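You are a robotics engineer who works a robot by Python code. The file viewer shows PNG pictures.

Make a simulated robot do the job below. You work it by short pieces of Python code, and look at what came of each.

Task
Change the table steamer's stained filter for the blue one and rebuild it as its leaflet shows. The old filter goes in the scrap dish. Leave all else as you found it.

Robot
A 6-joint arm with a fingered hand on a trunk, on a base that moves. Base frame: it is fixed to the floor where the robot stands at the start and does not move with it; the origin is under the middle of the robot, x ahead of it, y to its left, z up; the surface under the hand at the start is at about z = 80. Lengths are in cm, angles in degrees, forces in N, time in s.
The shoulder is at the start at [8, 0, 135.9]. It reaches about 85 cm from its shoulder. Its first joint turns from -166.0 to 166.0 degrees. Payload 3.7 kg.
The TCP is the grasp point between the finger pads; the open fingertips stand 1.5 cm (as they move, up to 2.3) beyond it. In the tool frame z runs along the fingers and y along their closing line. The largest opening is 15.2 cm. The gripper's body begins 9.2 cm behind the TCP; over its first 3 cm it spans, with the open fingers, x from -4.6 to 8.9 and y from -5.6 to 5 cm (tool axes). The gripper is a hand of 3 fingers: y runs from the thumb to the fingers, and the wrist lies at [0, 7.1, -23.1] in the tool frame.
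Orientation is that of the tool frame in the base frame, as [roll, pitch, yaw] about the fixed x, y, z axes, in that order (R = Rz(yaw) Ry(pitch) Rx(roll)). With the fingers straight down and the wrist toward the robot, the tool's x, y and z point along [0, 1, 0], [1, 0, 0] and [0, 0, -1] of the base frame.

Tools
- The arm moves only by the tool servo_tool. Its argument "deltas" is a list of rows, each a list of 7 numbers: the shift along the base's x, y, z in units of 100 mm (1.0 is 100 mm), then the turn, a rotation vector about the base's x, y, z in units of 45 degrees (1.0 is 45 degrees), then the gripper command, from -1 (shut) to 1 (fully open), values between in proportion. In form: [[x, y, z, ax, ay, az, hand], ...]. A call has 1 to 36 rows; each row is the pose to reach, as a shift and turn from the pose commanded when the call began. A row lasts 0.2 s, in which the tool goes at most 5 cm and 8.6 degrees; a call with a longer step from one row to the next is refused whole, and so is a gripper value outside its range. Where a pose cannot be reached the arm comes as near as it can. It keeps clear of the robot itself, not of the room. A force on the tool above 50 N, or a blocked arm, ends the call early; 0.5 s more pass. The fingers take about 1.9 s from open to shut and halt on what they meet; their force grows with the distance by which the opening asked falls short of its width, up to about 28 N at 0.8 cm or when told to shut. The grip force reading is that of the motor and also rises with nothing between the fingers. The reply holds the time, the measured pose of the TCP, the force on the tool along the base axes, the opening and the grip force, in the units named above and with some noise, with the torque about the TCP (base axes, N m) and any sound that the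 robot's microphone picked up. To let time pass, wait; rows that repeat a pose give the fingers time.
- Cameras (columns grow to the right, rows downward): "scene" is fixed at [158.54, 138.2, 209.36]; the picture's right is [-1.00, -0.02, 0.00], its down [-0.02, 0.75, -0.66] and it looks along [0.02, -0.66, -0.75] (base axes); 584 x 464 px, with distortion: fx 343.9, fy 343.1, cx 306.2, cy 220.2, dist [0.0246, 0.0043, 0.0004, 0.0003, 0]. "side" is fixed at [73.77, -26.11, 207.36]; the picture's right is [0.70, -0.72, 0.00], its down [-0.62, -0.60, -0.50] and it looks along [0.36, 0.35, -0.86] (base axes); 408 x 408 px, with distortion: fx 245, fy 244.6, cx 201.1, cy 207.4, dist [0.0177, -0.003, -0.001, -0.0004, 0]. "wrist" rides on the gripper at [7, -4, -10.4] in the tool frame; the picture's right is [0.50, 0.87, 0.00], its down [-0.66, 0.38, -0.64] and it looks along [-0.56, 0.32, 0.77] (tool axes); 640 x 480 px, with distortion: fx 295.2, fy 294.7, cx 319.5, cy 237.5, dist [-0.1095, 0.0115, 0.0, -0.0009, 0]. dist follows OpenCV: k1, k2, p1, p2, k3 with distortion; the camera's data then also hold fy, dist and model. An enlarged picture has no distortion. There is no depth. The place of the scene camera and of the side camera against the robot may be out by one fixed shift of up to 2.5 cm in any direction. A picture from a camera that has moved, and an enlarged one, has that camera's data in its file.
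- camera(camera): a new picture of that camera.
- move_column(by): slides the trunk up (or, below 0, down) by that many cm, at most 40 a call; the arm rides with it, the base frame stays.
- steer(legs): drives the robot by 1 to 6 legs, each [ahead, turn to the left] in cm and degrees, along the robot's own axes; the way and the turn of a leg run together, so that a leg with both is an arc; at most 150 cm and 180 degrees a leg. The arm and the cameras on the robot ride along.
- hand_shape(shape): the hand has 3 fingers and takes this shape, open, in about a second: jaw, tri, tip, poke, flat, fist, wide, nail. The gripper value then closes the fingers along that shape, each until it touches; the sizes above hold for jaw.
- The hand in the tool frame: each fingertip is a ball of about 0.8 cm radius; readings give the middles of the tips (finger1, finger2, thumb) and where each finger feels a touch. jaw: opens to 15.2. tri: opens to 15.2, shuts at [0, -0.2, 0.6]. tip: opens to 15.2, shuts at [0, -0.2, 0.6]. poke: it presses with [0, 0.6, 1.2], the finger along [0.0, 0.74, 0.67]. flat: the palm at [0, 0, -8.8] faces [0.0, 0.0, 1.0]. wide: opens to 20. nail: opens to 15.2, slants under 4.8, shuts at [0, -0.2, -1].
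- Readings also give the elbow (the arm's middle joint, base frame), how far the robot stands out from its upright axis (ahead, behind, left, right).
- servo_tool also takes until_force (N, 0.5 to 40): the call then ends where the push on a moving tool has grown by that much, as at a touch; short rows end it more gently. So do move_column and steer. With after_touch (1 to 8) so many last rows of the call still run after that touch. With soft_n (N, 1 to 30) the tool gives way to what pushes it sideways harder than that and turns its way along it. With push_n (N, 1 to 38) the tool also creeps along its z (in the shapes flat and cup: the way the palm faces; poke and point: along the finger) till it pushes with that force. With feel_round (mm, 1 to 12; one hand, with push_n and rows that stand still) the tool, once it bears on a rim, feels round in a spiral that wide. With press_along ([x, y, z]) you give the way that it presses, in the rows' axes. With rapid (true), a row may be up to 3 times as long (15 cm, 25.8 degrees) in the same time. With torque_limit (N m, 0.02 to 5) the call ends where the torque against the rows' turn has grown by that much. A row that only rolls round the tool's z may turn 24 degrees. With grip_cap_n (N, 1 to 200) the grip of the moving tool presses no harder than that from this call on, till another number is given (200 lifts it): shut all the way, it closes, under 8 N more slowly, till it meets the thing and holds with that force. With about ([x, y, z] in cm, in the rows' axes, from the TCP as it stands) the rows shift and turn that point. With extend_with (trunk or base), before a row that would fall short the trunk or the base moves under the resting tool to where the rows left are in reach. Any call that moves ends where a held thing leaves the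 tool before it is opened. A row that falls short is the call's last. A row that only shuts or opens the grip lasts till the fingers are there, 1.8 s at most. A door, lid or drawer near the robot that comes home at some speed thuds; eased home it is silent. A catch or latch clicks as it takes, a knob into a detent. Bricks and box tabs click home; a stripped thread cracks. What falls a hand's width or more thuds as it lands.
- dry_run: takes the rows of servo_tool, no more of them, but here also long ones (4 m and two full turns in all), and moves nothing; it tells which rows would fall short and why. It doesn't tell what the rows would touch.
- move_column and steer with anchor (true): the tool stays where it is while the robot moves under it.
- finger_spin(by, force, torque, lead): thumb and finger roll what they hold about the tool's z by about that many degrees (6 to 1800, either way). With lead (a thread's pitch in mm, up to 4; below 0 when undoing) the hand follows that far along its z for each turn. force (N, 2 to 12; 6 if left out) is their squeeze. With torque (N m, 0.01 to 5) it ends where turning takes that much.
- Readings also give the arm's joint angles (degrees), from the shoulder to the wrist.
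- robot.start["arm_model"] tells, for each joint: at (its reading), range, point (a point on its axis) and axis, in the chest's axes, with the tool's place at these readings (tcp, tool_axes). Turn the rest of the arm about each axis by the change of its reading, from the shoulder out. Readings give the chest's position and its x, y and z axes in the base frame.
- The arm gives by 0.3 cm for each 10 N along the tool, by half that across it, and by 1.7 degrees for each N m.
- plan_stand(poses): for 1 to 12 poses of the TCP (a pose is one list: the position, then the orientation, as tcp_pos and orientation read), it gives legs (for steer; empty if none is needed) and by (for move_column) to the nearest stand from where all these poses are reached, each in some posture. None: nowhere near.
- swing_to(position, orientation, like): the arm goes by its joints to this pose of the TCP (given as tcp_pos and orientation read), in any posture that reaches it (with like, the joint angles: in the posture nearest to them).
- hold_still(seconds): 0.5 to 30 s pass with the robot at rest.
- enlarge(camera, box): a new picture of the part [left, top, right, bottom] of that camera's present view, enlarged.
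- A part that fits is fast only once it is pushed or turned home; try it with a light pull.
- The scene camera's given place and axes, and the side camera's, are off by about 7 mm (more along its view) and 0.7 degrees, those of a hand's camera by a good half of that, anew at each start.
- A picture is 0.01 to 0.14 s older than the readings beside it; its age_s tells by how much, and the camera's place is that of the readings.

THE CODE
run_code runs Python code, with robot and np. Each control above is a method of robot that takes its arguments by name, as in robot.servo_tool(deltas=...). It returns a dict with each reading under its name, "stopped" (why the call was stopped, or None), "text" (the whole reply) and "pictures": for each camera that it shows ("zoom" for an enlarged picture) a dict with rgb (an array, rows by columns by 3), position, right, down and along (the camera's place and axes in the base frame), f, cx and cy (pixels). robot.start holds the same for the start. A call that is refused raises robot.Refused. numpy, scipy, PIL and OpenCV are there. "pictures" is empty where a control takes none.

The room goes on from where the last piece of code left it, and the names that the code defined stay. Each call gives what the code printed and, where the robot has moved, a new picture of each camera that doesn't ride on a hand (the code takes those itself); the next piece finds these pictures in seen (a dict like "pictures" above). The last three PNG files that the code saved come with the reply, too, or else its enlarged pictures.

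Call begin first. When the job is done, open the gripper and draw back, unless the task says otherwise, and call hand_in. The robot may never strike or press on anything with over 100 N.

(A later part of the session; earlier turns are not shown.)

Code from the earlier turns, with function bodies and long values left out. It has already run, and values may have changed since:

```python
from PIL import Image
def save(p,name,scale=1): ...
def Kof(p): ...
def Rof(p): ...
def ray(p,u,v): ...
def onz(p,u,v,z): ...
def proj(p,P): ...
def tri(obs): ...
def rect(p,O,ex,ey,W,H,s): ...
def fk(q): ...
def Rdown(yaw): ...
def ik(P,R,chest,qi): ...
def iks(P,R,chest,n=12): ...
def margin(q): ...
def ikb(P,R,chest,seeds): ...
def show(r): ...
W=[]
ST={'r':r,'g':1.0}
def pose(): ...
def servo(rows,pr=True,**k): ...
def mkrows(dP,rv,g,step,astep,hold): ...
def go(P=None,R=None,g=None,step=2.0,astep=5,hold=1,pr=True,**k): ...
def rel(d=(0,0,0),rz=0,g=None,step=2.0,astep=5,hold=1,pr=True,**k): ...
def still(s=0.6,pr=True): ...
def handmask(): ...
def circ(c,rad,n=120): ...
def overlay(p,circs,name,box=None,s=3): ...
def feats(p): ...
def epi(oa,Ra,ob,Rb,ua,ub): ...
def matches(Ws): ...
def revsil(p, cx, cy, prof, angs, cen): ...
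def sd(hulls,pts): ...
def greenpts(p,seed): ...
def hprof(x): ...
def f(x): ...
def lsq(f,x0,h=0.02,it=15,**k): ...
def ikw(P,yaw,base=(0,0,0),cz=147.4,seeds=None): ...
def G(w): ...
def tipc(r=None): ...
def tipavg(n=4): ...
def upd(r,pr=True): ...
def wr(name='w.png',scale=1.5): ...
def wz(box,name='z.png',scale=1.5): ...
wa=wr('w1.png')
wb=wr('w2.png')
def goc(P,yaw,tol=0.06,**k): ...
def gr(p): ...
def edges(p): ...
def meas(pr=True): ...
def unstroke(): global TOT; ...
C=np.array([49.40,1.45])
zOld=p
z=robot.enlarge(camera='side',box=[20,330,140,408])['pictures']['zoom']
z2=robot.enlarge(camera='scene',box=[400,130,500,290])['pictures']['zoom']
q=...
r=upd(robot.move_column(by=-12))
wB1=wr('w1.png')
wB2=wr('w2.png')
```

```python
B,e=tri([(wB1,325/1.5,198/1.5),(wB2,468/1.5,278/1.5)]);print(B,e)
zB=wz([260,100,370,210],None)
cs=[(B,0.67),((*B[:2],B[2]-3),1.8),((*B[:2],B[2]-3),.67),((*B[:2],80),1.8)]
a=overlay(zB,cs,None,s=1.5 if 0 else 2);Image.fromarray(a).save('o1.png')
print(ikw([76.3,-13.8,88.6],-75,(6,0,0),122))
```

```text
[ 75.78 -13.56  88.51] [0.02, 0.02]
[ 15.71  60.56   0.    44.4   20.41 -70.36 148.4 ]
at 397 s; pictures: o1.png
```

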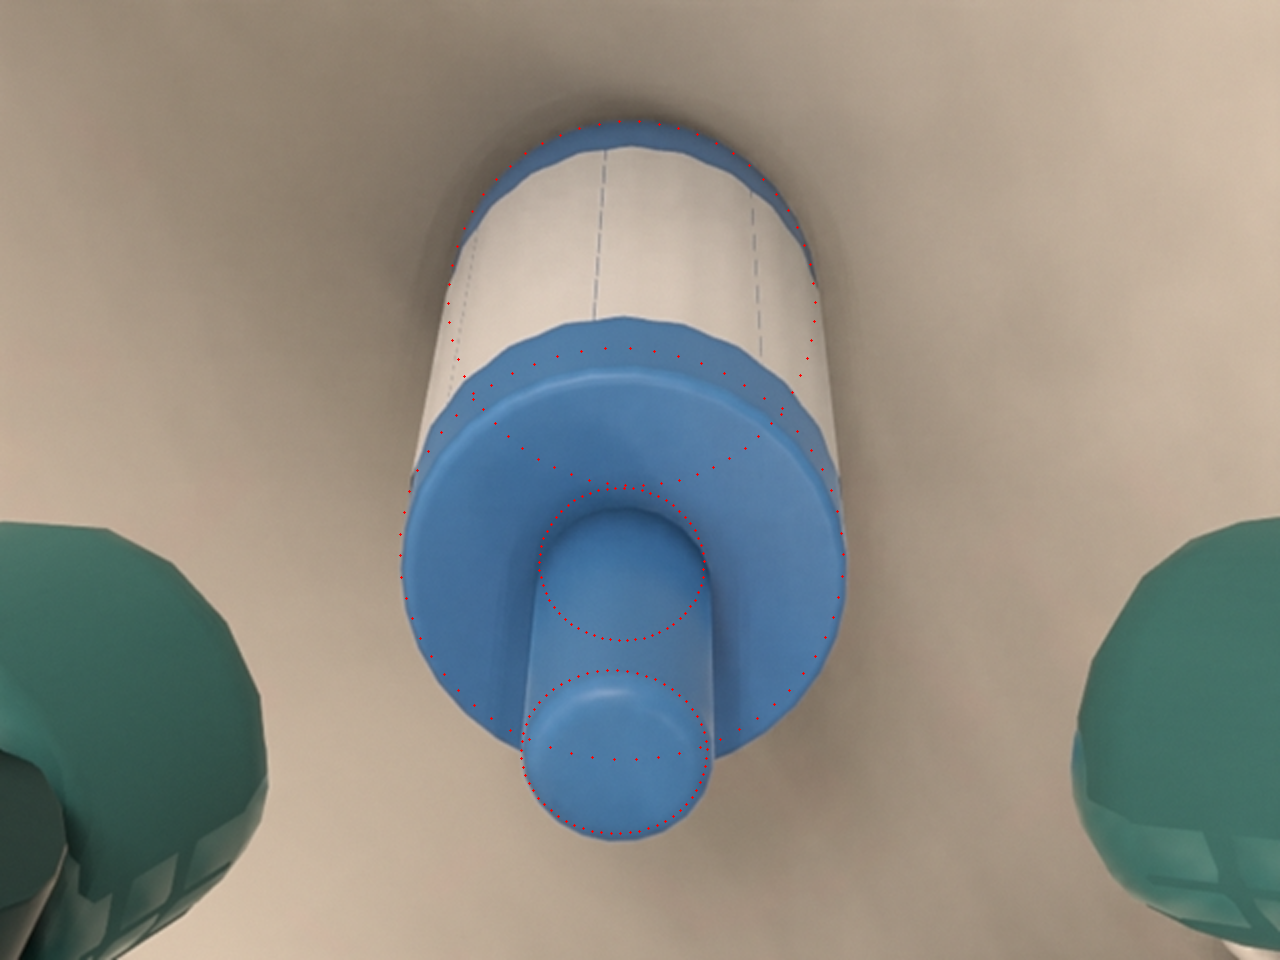

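```python
upd(robot.move_column(by=-3))
go([75.8,-13.55,90.5],-75,g=G(3.2),hold=3)
go([75.8,-13.55,88.6],-75,step=.3,until_force=3);still()
zB2=wz([250,130,390,270],None)
overlay(zB2,[((75.8,-13.55,88.7),.67),((75.8,-13.55,85.8),1.78),((75.8,-13.55,80),1.78)],'o1.png',s=2);None
```

```text
t 397.7 P [76.15, -14.53, 90.88] O [180.0, 0.0, -75.1] F [0.2, -0.1, -0.1] M [0.01, -0.01, -0.01] w 5.02 gf 0.1 q [17, 62, 0, 45, 21, -72, 148]
t 398.9 P [75.89, -13.73, 90.67] O [180.0, 0.0, -75.1] F [-0.25, -0.03, 0.37] M [0.02, -0.02, 0.04] w 3.1 gf 0.1 q [16, 60, 0, 49, 20, -74, 150]
t 400.8 P [75.78, -13.48, 88.36] O [180.0, 0.0, -75.1] F [-0.6, 0.0, 0.5] M [0.02, -0.01, -0.01] w 3.22 gf 0.1 q [16, 58, 0, 47, 20, -71, 149]
t 401.4 P [75.79, -13.49, 88.38] O [180.0, 0.0, -75.1] F [-0.34, 0.43, -0.13] M [0.01, 0.01, 0.04] w 3.22 gf 0.1 q [16, 58, 0, 47, 20, -71, 149]
at 401 s; pictures: scene, side, o1.png
```

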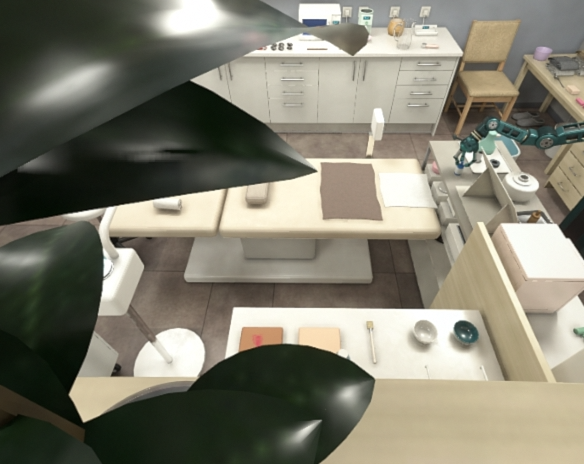

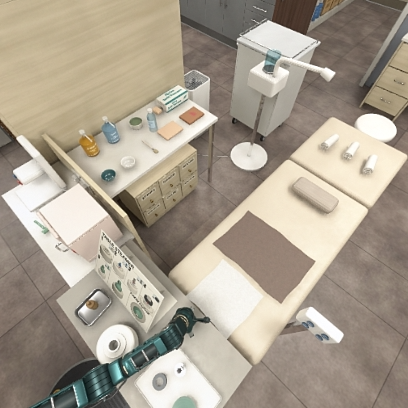

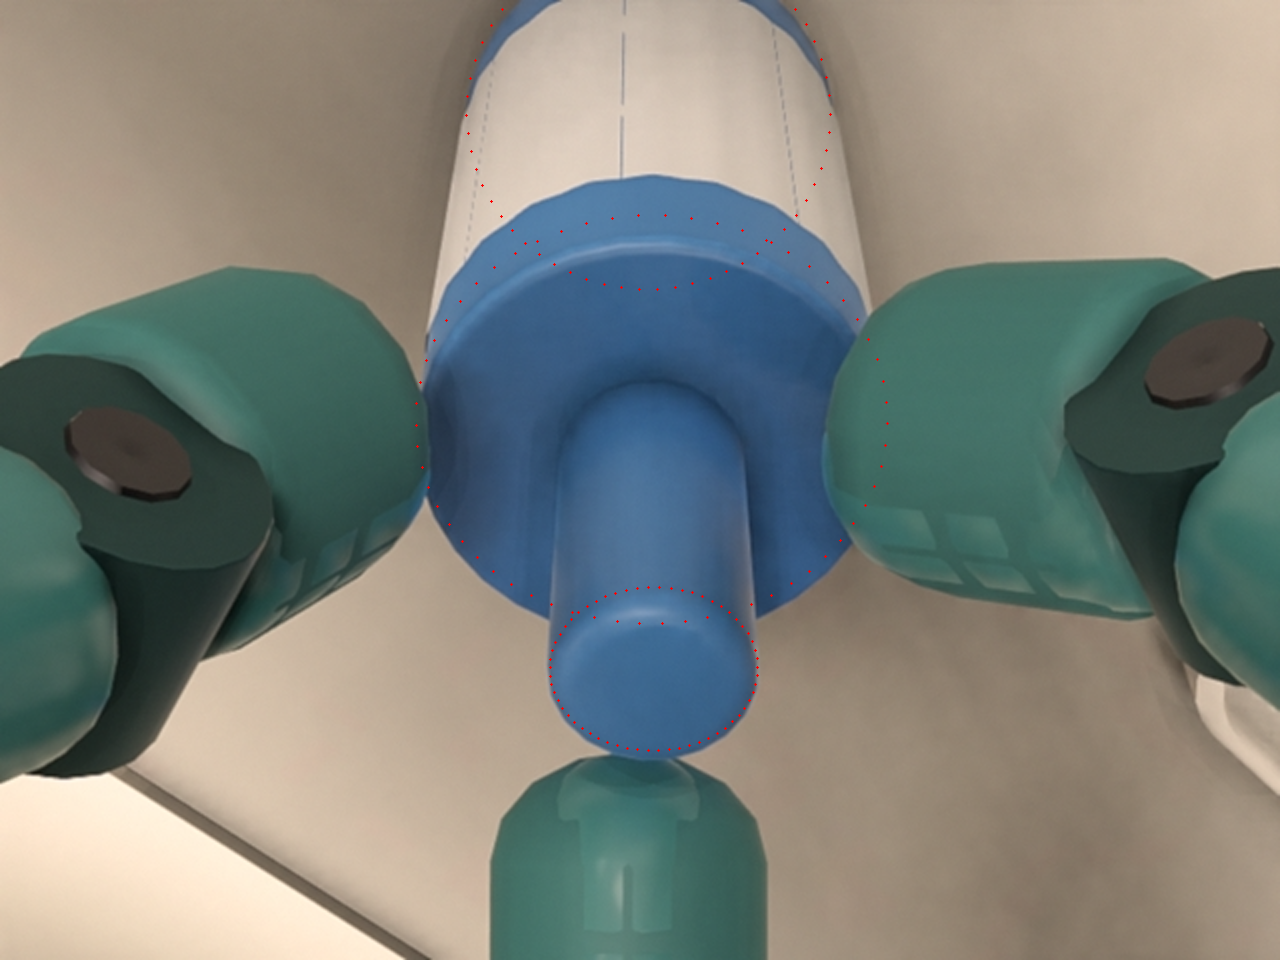

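```python
def imgdirs():
    P,R=pose();return R@np.array([.5,.866,0]),R@np.array([-.866,.5,0])
rt,aw=imgdirs()
rel(rt*0.16+aw*0.05+np.array([0,0,0.15]),hold=2)
rel(g=-1,grip_cap_n=5,hold=2);o=tipavg(3)
zB3=wz([240,90,400,250],'z1.png')
```

```text
t 402.1 P [75.55, -13.6, 88.63] O [180.0, 0.0, -75.1] F [0.05, -0.13, -0.41] M [0.02, -0.01, 0.01] w 3.21 gf 0.0 q [16, 58, 0, 48, 20, -72, 149]
t 403.9 P [75.55, -13.59, 88.6] O [180.0, 0.0, -75.1] F [0.02, -0.24, 0.24] M [0.01, 0.03, 0.04] w 0.96 gf 3.2 q [16, 58, 0, 48, 20, -72, 149]
tipc tool [-0.03  0.05] rad 1.37 world [ 75.5  -13.58  88.61] F [-0.19  0.28 -0.16]
at 405 s; pictures: scene, side, z1.png
```

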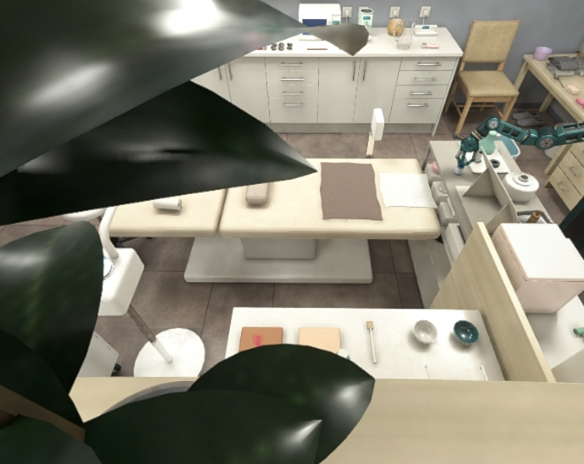

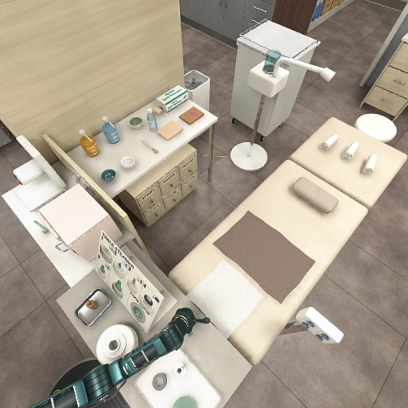

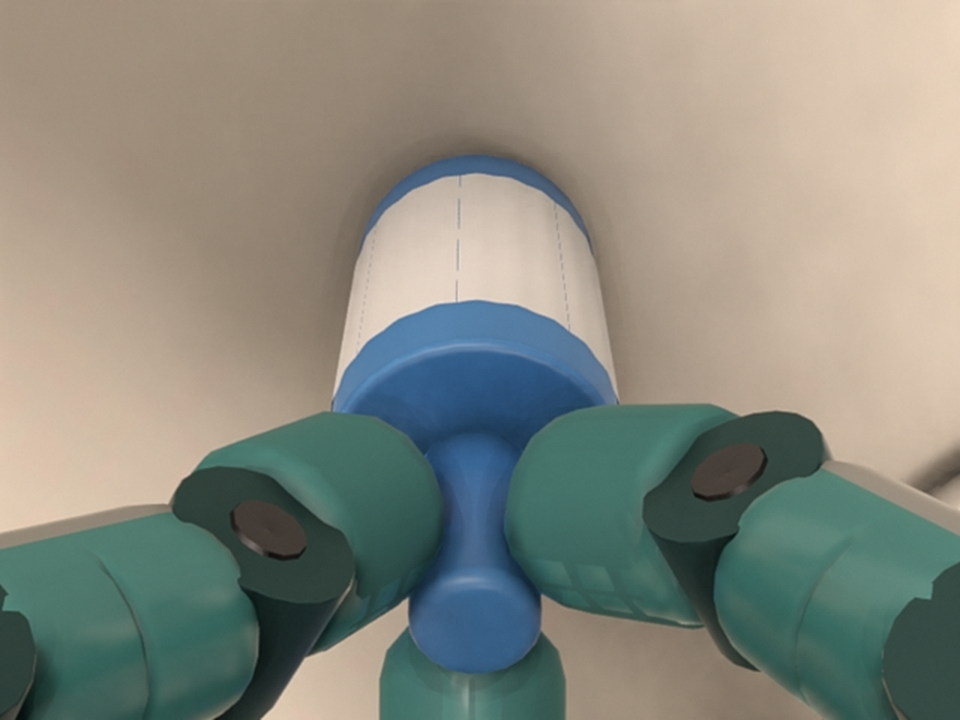

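```python
rel(g=-1,grip_cap_n=12,hold=3);BLUE0=pose();zB4=wz([240,90,400,250],None)
rel([0,0,2],step=.4,until_force=4)
r=upd(robot.move_column(by=14))
go([66,-14,104],-70,step=1.2)
r=upd(robot.move_column(by=10.5));print(r['trunk travel left (down, up)'])
go([60,-10,105],-62,step=1.2)
r=upd(robot.steer(legs=[[-6,0]]));print(r['robot x, y, heading'],r['chest position'])
zB5=wz([240,90,400,250],'z1.png');wr()
```

```text
t 406.3 P [75.56, -13.59, 88.6] O [180.0, 0.0, -75.1] F [-0.02, 0.32, -0.04] M [0.0, -0.02, 0.01] w 1.0 gf 8.3 q [16, 58, 0, 48, 20, -72, 149]
t 407.7 P [75.69, -13.59, 90.55] O [180.0, 0.0, -75.1] F [0.1, -0.3, 0.1] M [-0.02, -0.04, -0.02] w 0.89 gf 12.2 q [16, 59, 0, 50, 20, -75, 150]
t 410.0 P [75.5, -13.66, 104.45] O [180.0, 0.0, -75.1] F [-0.4, -0.8, -0.5] M [-0.02, 0.02, 0.0] w 0.86 gf 11.8 q [16, 59, 0, 51, 20, -75, 150]
t 412.3 P [65.96, -13.82, 104.23] O [-179.9, 0.2, -69.8] F [-0.9, -0.2, -0.2] M [-0.03, 0.02, 0.02] w 0.86 gf 11.9 q [20, 43, 0, 86, 25, -95, 150]
t 414.1 P [66.15, -13.81, 114.5] O [-179.9, 0.2, -69.8] F [-0.6, -0.1, -0.9] M [0.03, -0.02, -0.01] w 0.87 gf 8.3 q [20, 42, 0, 86, 25, -95, 150]
[-83.0, 1.0]
t 416.8 P [59.92, -10.09, 105.14] O [-180.0, 0.0, -62.1] F [0.1, -0.1, -0.8] M [-0.02, 0.01, 0.0] w 0.96 gf 8.5 q [19, 25, 0, 96, 28, -91, 142]
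t 418.4 P [53.77, -10.09, 105.37] O [-179.9, -0.1, -62.1] F [0.6, 0.6, -0.6] M [0.03, -0.03, -0.03] w 0.96 gf 8.3 q [19, 25, 0, 96, 28, -91, 142]
[0.06, -0.01, -0.3] [-0.09, 0.03, 146.9]
at 418 s; pictures: scene, side, z1.png, w.png
```

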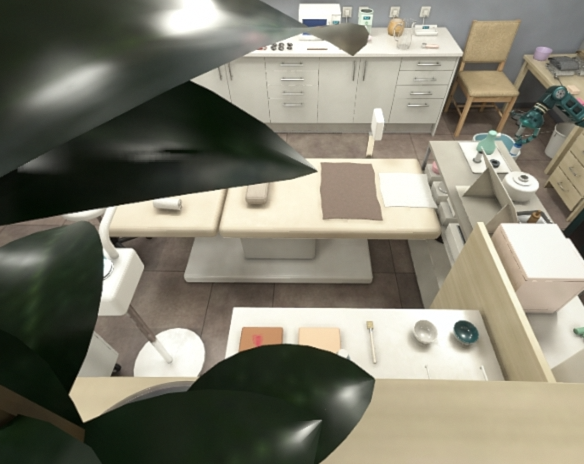

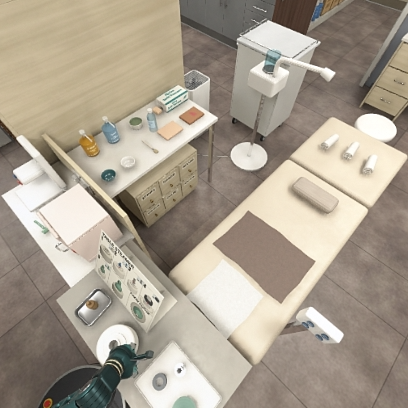

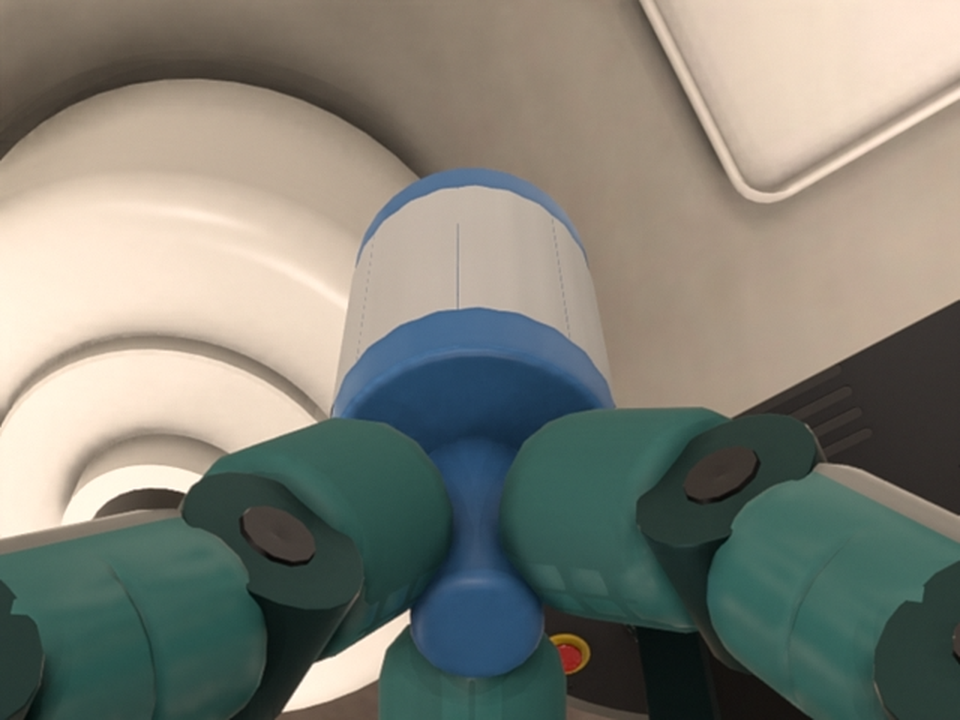

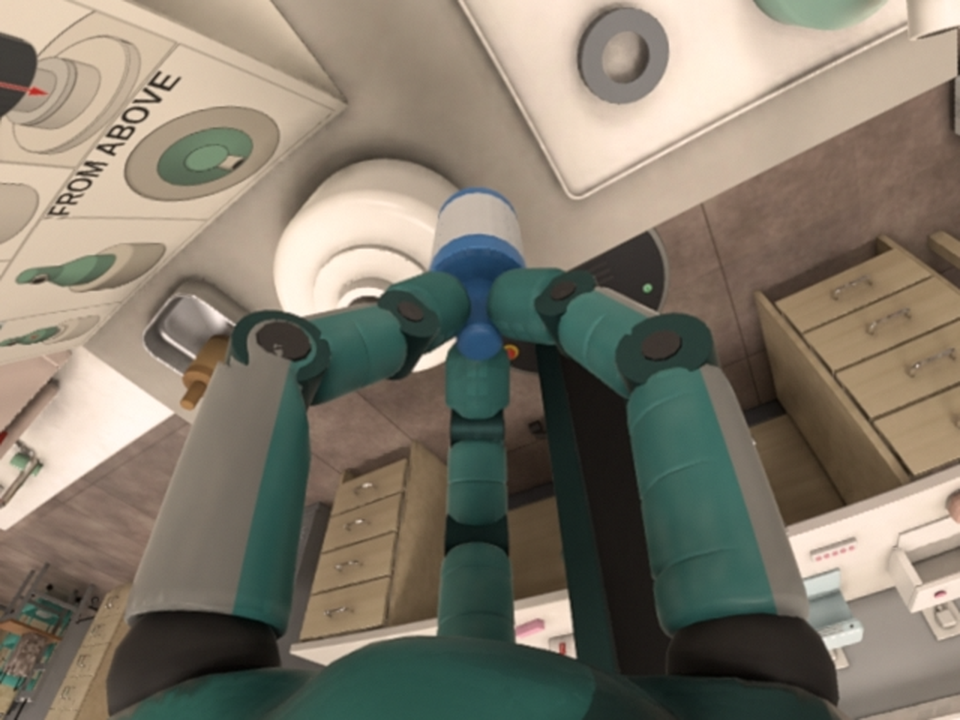

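```python
from scipy.ndimage import map_coordinates,gaussian_filter
def fitcirc(p,c,rad,arcs,free='xy',search=10,sign=0,iters=3,pr=True):
    # arcs: list of (a0,a1) in degrees, measured from the direction toward the camera, seen from above
    img=gaussian_filter(p['rgb'].astype(float),(1,1,0));x=np.array([*c,rad],float)
    a0=np.arctan2(p['position'][1]-c[1],p['position'][0]-c[0])
    ang=a0+np.radians(np.concatenate([np.arange(a,b,2.) for a,b in arcs]))
    def pts(x,dr=0): return proj(p,np.c_[x[0]+(x[3]+dr)*np.cos(ang),x[1]+(x[3]+dr)*np.sin(ang),np.full(len(ang),x[2])])
    idx=['xyzr'.index(k) for k in free]
    for it in range(iters):
        u=pts(x);n=pts(x,.05)-u;n/=np.linalg.norm(n,axis=1)[:,None]
        s=np.arange(-search,search+.01,.25);Q=u[:,None]+s[None,:,None]*n[:,None]
        V=np.stack([map_coordinates(img[...,k],[Q[...,1],Q[...,0]],order=1,mode='nearest') for k in range(3)],-1)
        D=np.gradient(V,axis=1);Gm=np.linalg.norm(D,axis=2) if sign==0 else sign*D.sum(2)
        E=u+s[Gm.argmax(1)][:,None]*n
        def f(y):
            xx=x.copy();xx[idx]=y;return np.sum((pts(xx)-E)*n,1)
        so=lsq(f,x[idx],h=.005,f_scale=.5);x[idx]=so.x;search=max(3,search*.6)
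    if pr: print('fit',x.round(3),'res',np.median(np.abs(so.fun)).round(2))
    return x
go([*C,102],-60,step=1.2)
go([*C,100.2],-60,step=.5,until_force=2.5);still()
p=wz([250,60,390,200],None);P,R=pose()
cs=[((*C,90.5),2.5),((*C,90.5),1.9),((*C,88.9),4.6),((P[0],P[1],P[2]-8.65),1.78),((P[0],P[1],P[2]-2.75),1.78)]
overlay(p,cs,'o1.png',s=2);None
```

```text
t 421.3 P [49.63, 1.29, 101.91] O [180.0, -0.1, -60.1] F [-0.1, 0.1, -0.6] M [0.01, 0.0, -0.01] w 0.86 gf 11.8 q [3, 13, 0, 108, 21, -86, 152]
t 422.8 P [49.44, 1.5, 100.08] O [180.0, -0.1, -60.1] F [-0.1, -0.3, -0.3] M [-0.01, 0.0, 0.01] w 0.82 gf 8.4 q [3, 12, 0, 106, 21, -83, 151]
t 423.4 P [49.44, 1.51, 100.09] O [180.0, -0.1, -60.1] F [0.35, -0.34, -0.32] M [-0.03, -0.03, 0.02] w 0.91 gf 8.8 q [3, 12, 0, 106, 21, -83, 151]
at 423 s; pictures: scene, side, o1.png
```

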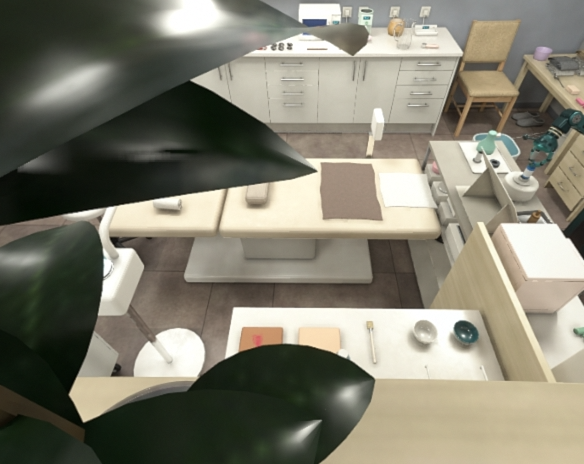

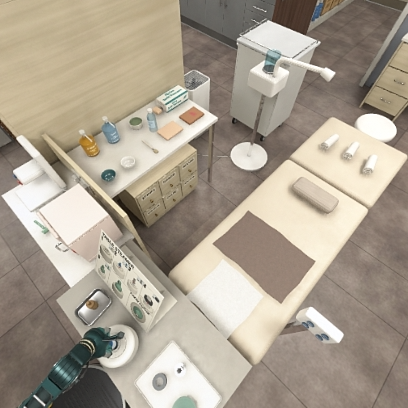

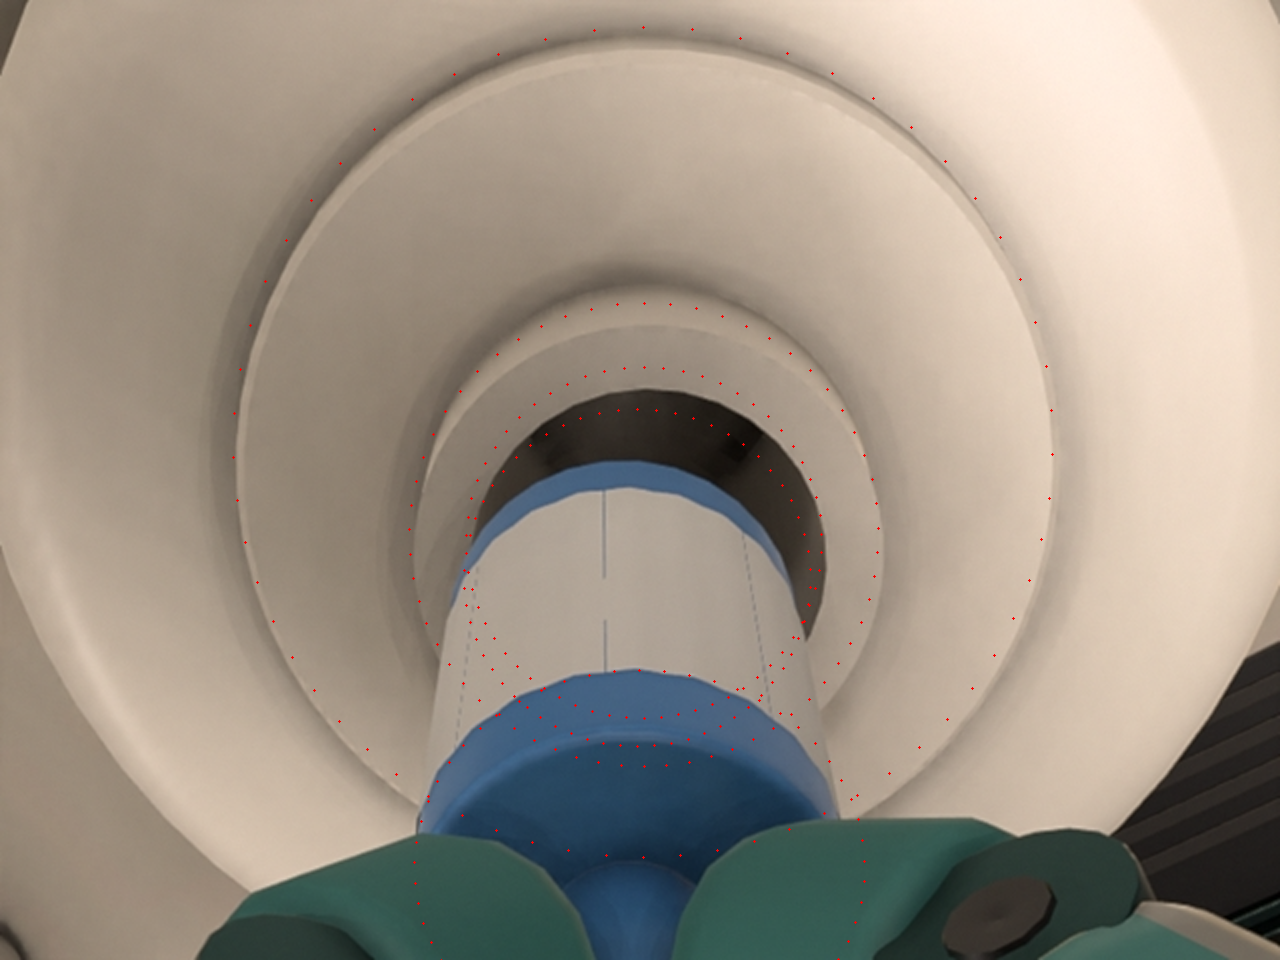

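```python
def totool(p,X):
    P,R=p['pose'];Pc=p['position']; Rt=Rof(p).T@RCT  # tool axes from the camera's own axes
    return Rt.T@(np.array(X)-Pc)+np.array([7.0,-3.97,-10.3])
RCT=np.mean([Rof(w)@w['pose'][1] for w in W[1:]],0);U,_,Vt=np.linalg.svd(RCT);RCT=U@Vt
def filt(p,guess=.35):
    P,R=p['pose'];aw=R@np.array([-.866,.5,0])
    b=fitcirc(p,P+aw*guess+[0,0,-8.65],1.78,[(-65,65)],search=14)
    t=fitcirc(p,P+aw*guess*.5+[0,0,-3.75],1.78,[(-50,50)],search=14)
    print('tool b',totool(p,b[:3]),'t',totool(p,t[:3]));return b,t
b0,t0=filt(zB3,.2)
b,t=filt(p,.5)
n=fitcirc(p,(*(C+imgdirs()[1][:2]*.2),90.5),1.9,[(-60,60)],search=8)
n2=fitcirc(p,(*(C+imgdirs()[1][:2]*.2),88.9),4.6,[(-100,100)],search=8,free='xyr')
overlay(p,[(b[:3],b[3]),(t[:3],t[3]),(n[:3],n[3]),(n2[:3],n2[3])],'o1.png',s=2);overlay(zB3,[(b0[:3],b0[3]),(t0[:3],t0[3])],'o2.png',s=2);None
```

```text
fit [ 75.4  -13.27  79.96   1.78] res 0.74
fit [ 75.56 -13.44  84.86   1.78] res 0.38
tool b [-0.21  0.16  8.65] t [-0.01  0.04  3.75]
fit [48.86  2.   91.44  1.78] res 0.8
fit [49.09  1.8  96.34  1.78] res 0.34
tool b [-0.43  0.17  8.76] t [-0.13  0.09  3.86]
fit [49.19  1.52 90.5   1.9 ] res 0.24
fit [49.25  1.52 88.9   4.61] res 0.83
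at 423 s; pictures: o1.png, o2.png
```

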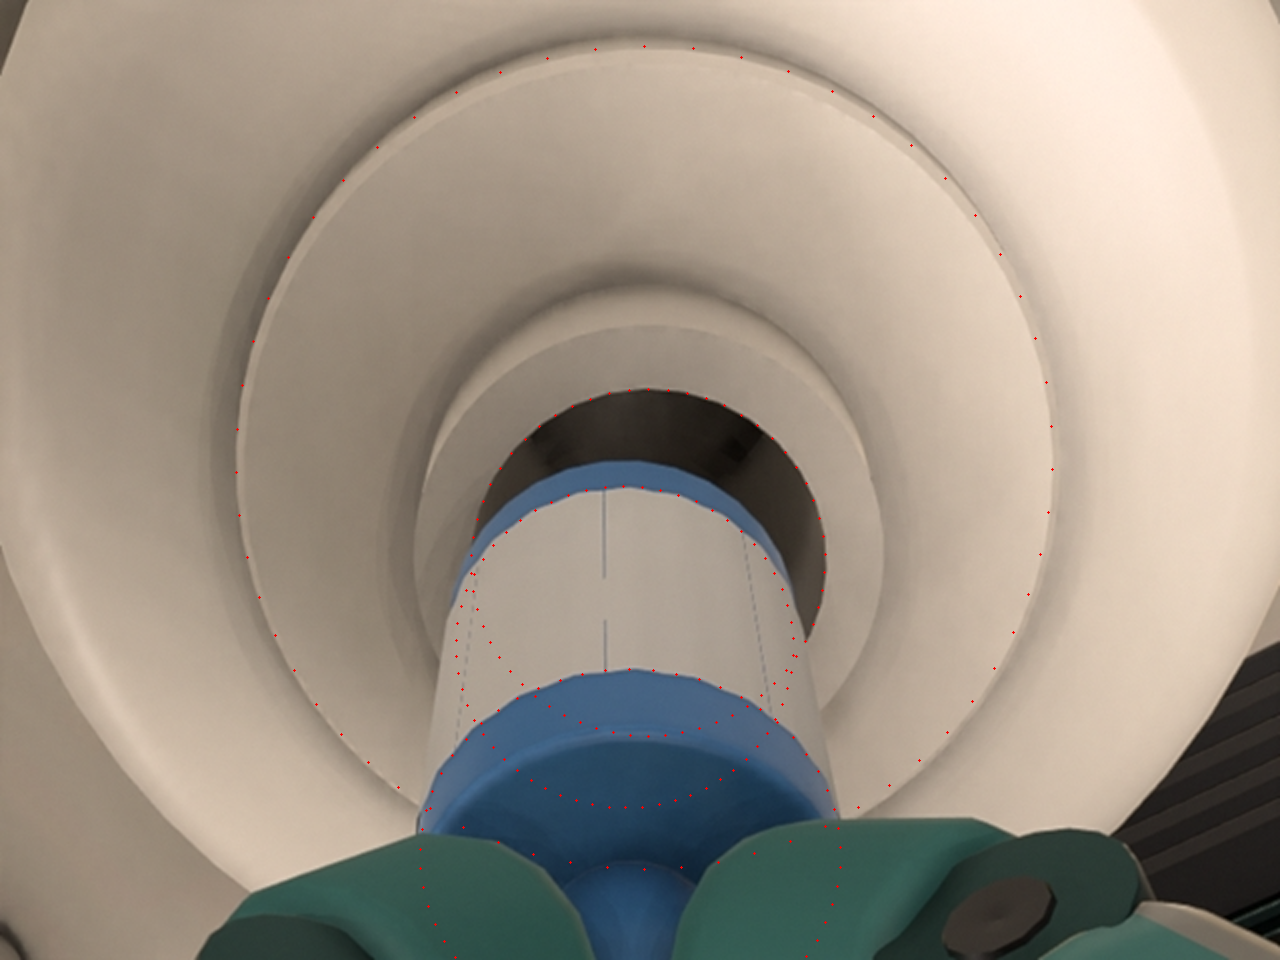

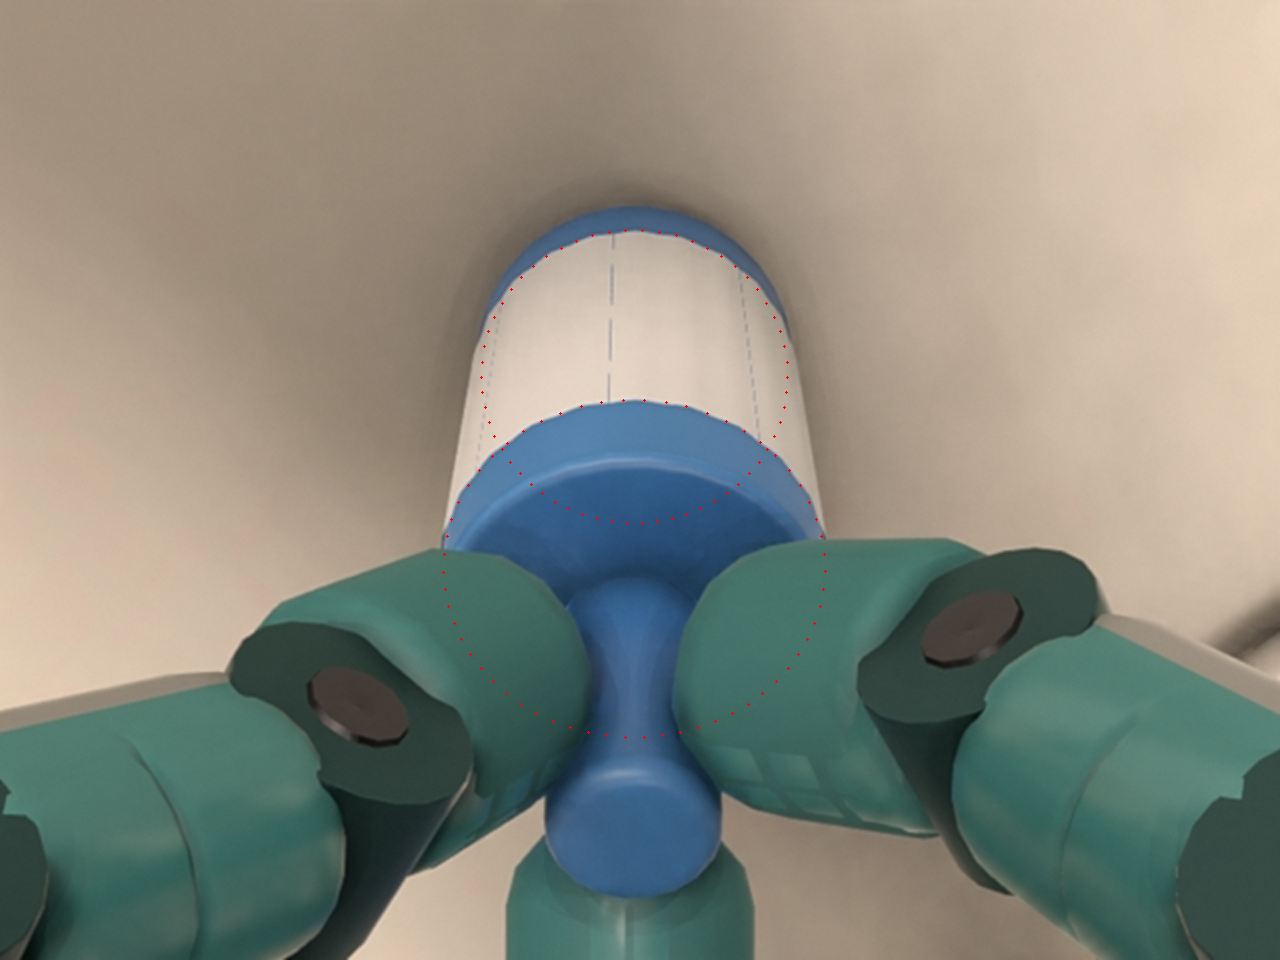

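```python
rel([0.14,-0.37,-0.6],step=.2,hold=3,until_force=2.5)
p=wz([270,90,370,170],'z1.png',2);P,R=pose()
n=fitcirc(p,(49.2,1.52,90.5),1.9,[(-45,45)],search=10,sign=1)
```

```text
t 425.3 P [49.63, 1.28, 99.51] O [180.0, -0.1, -60.1] F [0.26, 0.14, -0.41] M [-0.03, 0.0, 0.02] w 0.92 gf 8.2 q [4, 12, 0, 104, 21, -82, 150]
fit [49.29  1.51 90.5   1.9 ] res 0.17
at 425 s; pictures: scene, side, z1.png
```

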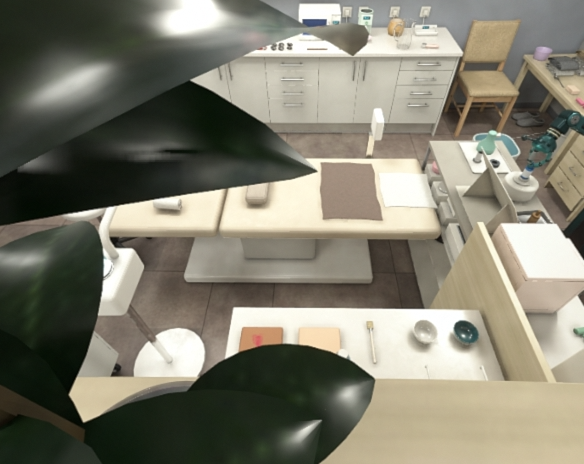

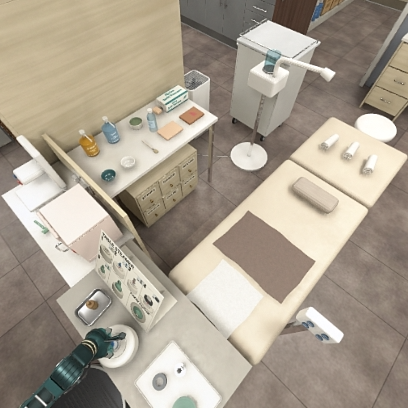

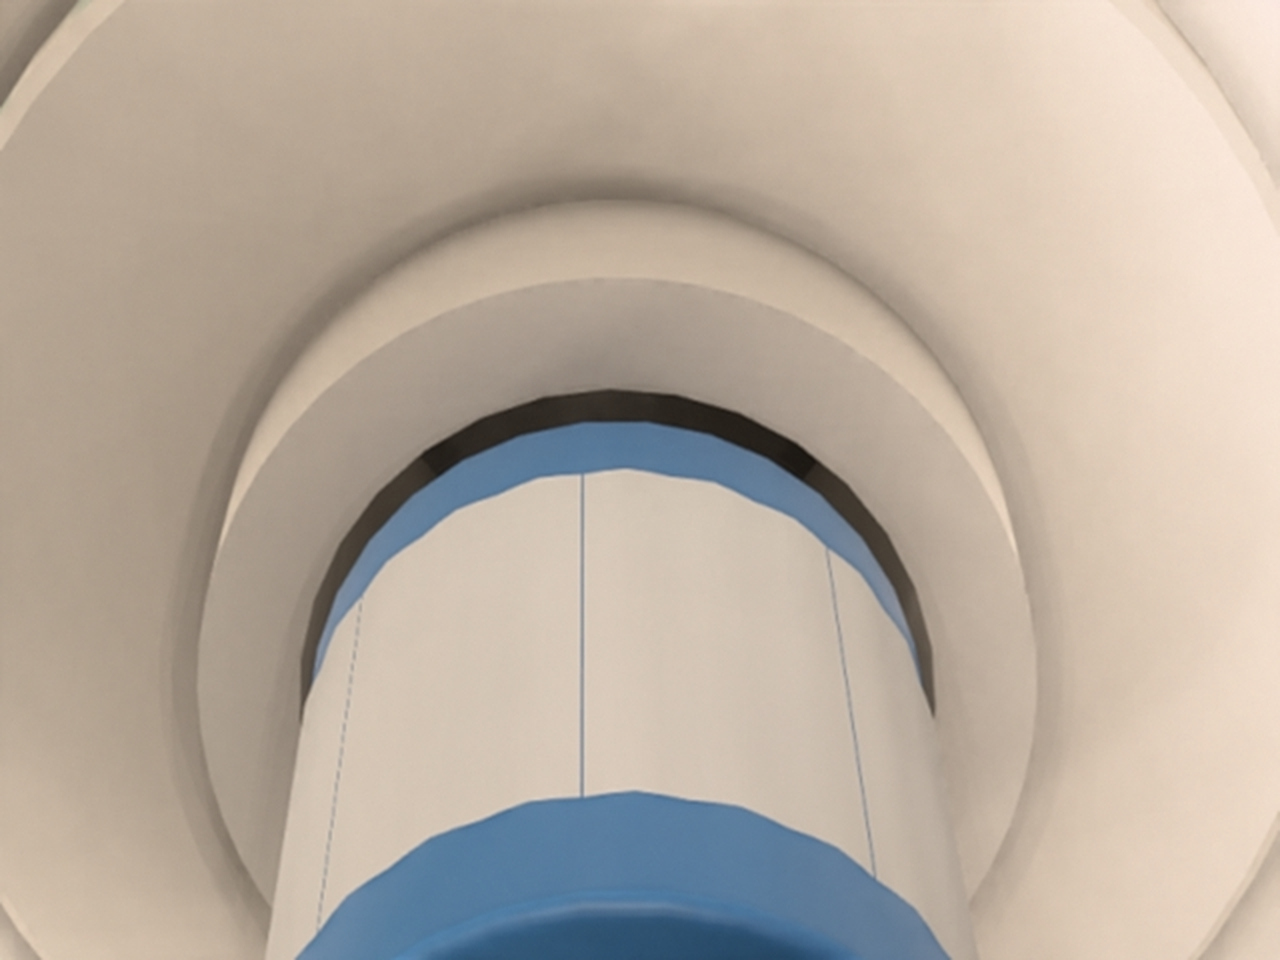

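```python
rel([-0.02,0.02,-1.5],step=.15,until_force=3);still()
if ST['r']['tcp_pos'][2]<98.3:
    rel([-0.14,0.17,-5.0],step=.25,until_force=3);still()
wz([250,110,390,270],'z1.png');None
```

```text
t 428.2 P [49.55, 1.25, 98.09] O [180.0, -0.1, -60.1] F [0.0, -0.8, -0.6] M [0.01, -0.03, 0.01] w 0.95 gf 8.2 q [4, 11, 0, 102, 21, -79, 149]
t 428.8 P [49.55, 1.25, 98.09] O [180.0, -0.1, -60.1] F [0.32, 0.05, -0.41] M [0.01, 0.0, 0.0] w 0.94 gf 8.4 q [4, 11, 0, 102, 21, -79, 149]
t 433.7 P [49.4, 1.53, 93.02] O [180.0, -0.2, -60.1] F [1.0, -1.8, -0.5] M [-0.03, -0.03, 0.02] w 0.94 gf 8.7 q [3, 9, 0, 93, 22, -69, 145]
t 434.3 P [49.39, 1.53, 93.02] O [180.0, -0.2, -60.1] F [0.68, -1.49, -0.08] M [-0.04, 0.0, 0.02] w 0.94 gf 8.4 q [3, 9, 0, 93, 22, -69, 145]
at 434 s; pictures: scene, side, z1.png
```

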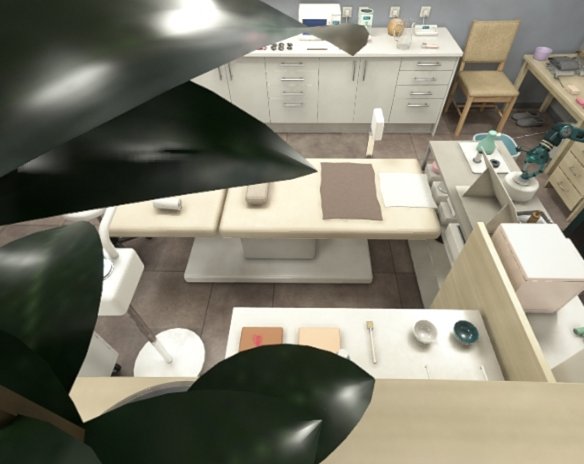

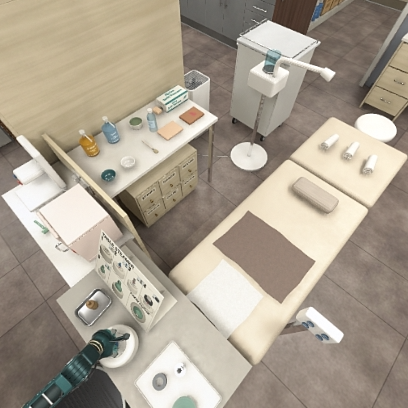

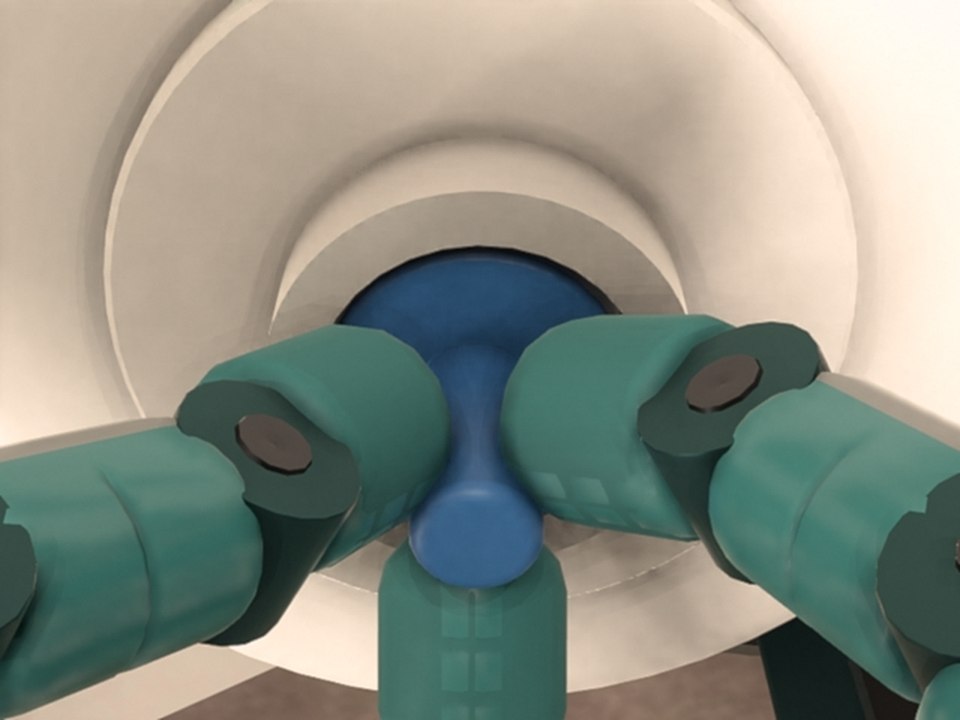

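```python
rel([0.04,-0.09,0],hold=2,pr=False)
rel([0,0,-1.3],step=.1,until_force=3);still();print(ST['r'].get('touch'))
zA=wz([250,130,390,270],'z1.png')
rel(g=G(2.0),hold=2,pr=False);rel([0,0,.15],g=G(3.5),hold=3);zA2=wz([250,130,390,270],'z2.png')
go([*C,97],-60,g=G(5));p=wz([260,110,380,230],None);zNew=p
Image.fromarray(np.hstack([zOld['rgb'],p['rgb']])).save('cmp.png')
```

```text
t 438.4 P [49.6, 1.33, 92.13] O [180.0, -0.1, -60.1] F [0.5, 0.8, 1.5] M [0.0, -0.01, -0.02] w 0.98 gf 10.1 q [4, 9, 0, 91, 22, -67, 144]
   | stopped in row 13: the force on the tool changed by as much as was asked; the commanded pose now lies on the row's line, as far along as the tool got
t 439.0 P [49.6, 1.33, 92.14] O [180.0, -0.1, -60.1] F [0.08, 0.05, 0.92] M [0.01, -0.04, 0.03] w 0.93 gf 8.7 q [4, 9, 0, 91, 22, -67, 144]
[[0.67, 0.42, 0.65], [-0.72, 0.38, 0.58], [0.01, -0.56, 0.69]]
t 442.3 P [49.44, 1.44, 92.08] O [180.0, -0.1, -60.1] F [0.2, -0.01, 0.08] M [0.0, 0.02, 0.02] w 3.62 gf 0.0 q [4, 9, 0, 92, 22, -68, 144]
t 443.4 P [49.36, 1.49, 97.09] O [-180.0, 0.3, -59.8] F [-0.4, 0.2, 0.5] M [-0.04, 0.01, 0.0] w 4.93 gf 0.1 q [4, 10, 0, 101, 22, -77, 148]
at 443 s; pictures: scene, side, z1.png, z2.png, cmp.png
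```

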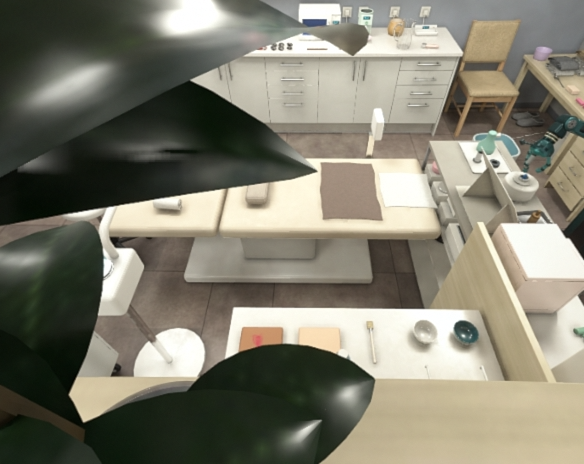

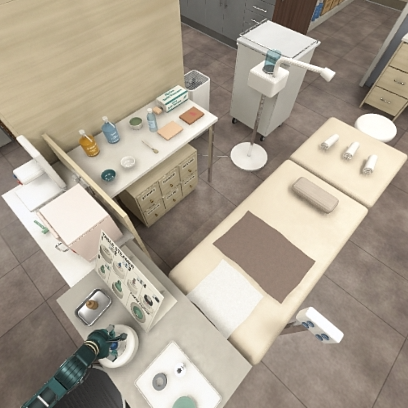

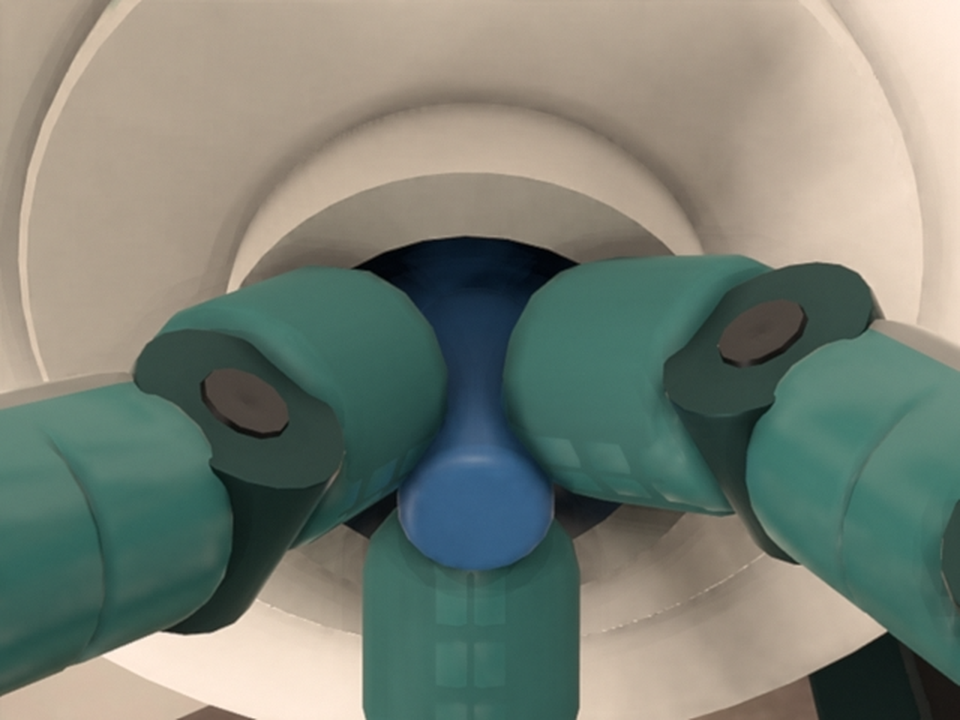

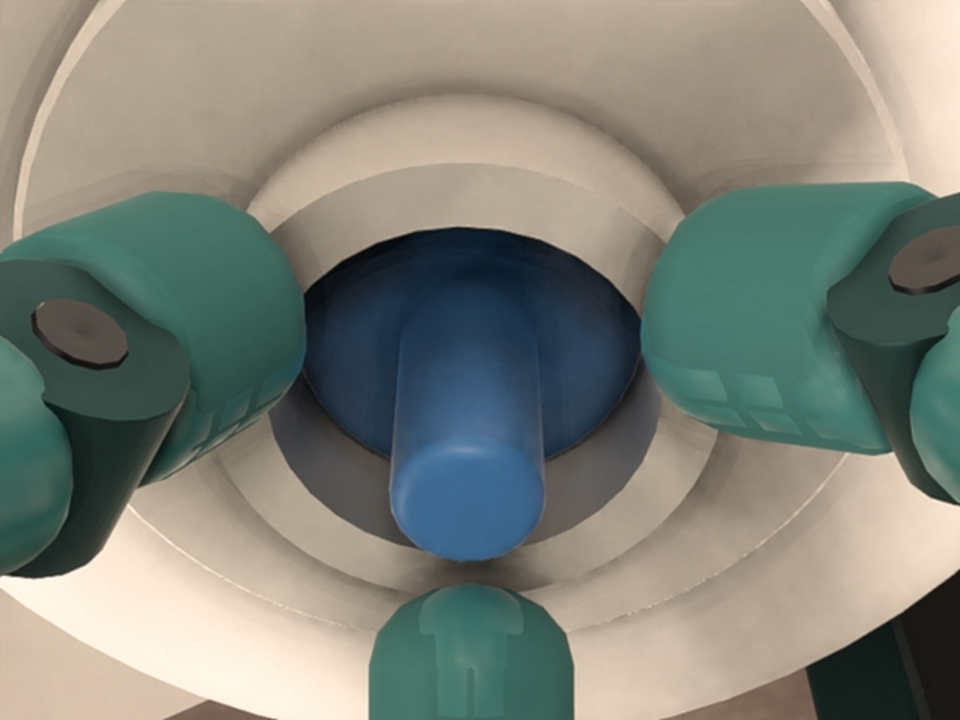

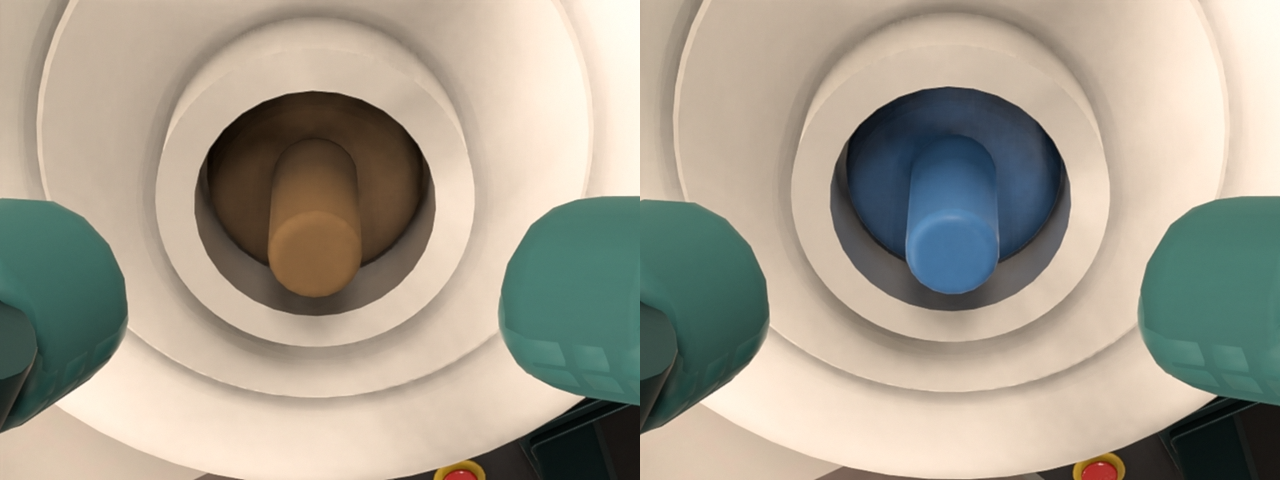

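```python
rel([0,0,5],pr=False)
go([55,-12,103],-65,g=G(6))
go([62.0,-24.1,105],-70)
r=upd(robot.move_column(by=-14.5))
go([62.0,-24.1,89],-70,step=1);still()
p=wz([250,90,390,230],None)
t=fitcirc(p,(62,-24.1,86.95),1.0,[(0,360)],search=20,free='xyr')
overlay(p,[(t[:3],t[3]),(t[:3],1.5),((t[0],t[1],81.15),2.45)],'o1.png',s=2);None
```

```text
t 446.6 P [55.05, -11.84, 102.9] O [179.9, 0.2, -64.7] F [0.0, -0.2, 0.7] M [-0.06, 0.02, 0.01] w 5.94 gf 0.0 q [20, 26, 0, 89, 28, -86, 140]
t 448.8 P [62.08, -24.27, 105.03] O [-179.9, -0.3, -70.2] F [0.9, 0.3, -0.6] M [-0.03, 0.0, -0.01] w 5.94 gf 0.1 q [29, 48, 0, 52, 30, -74, 129]
t 451.1 P [62.15, -24.07, 90.57] O [-179.9, -0.4, -70.2] F [0.3, 0.4, 0.4] M [0.04, 0.02, -0.03] w 5.94 gf 0.2 q [29, 48, 0, 52, 30, -74, 129]
t 451.9 P [61.9, -24.12, 89.0] O [179.9, 0.5, -70.2] F [-0.9, 0.2, 0.0] M [-0.01, 0.02, 0.03] w 5.94 gf 0.0 q [29, 49, 0, 48, 31, -71, 127]
t 452.5 P [61.89, -24.1, 89.0] O [179.9, 0.5, -70.2] F [0.16, -0.18, 0.14] M [-0.01, 0.04, 0.01] w 5.94 gf 0.0 q [29, 49, 0, 48, 31, -71, 127]
fit [ 61.98 -24.19  86.95   0.76] res 3.2
at 453 s; pictures: scene, side, o1.png
```

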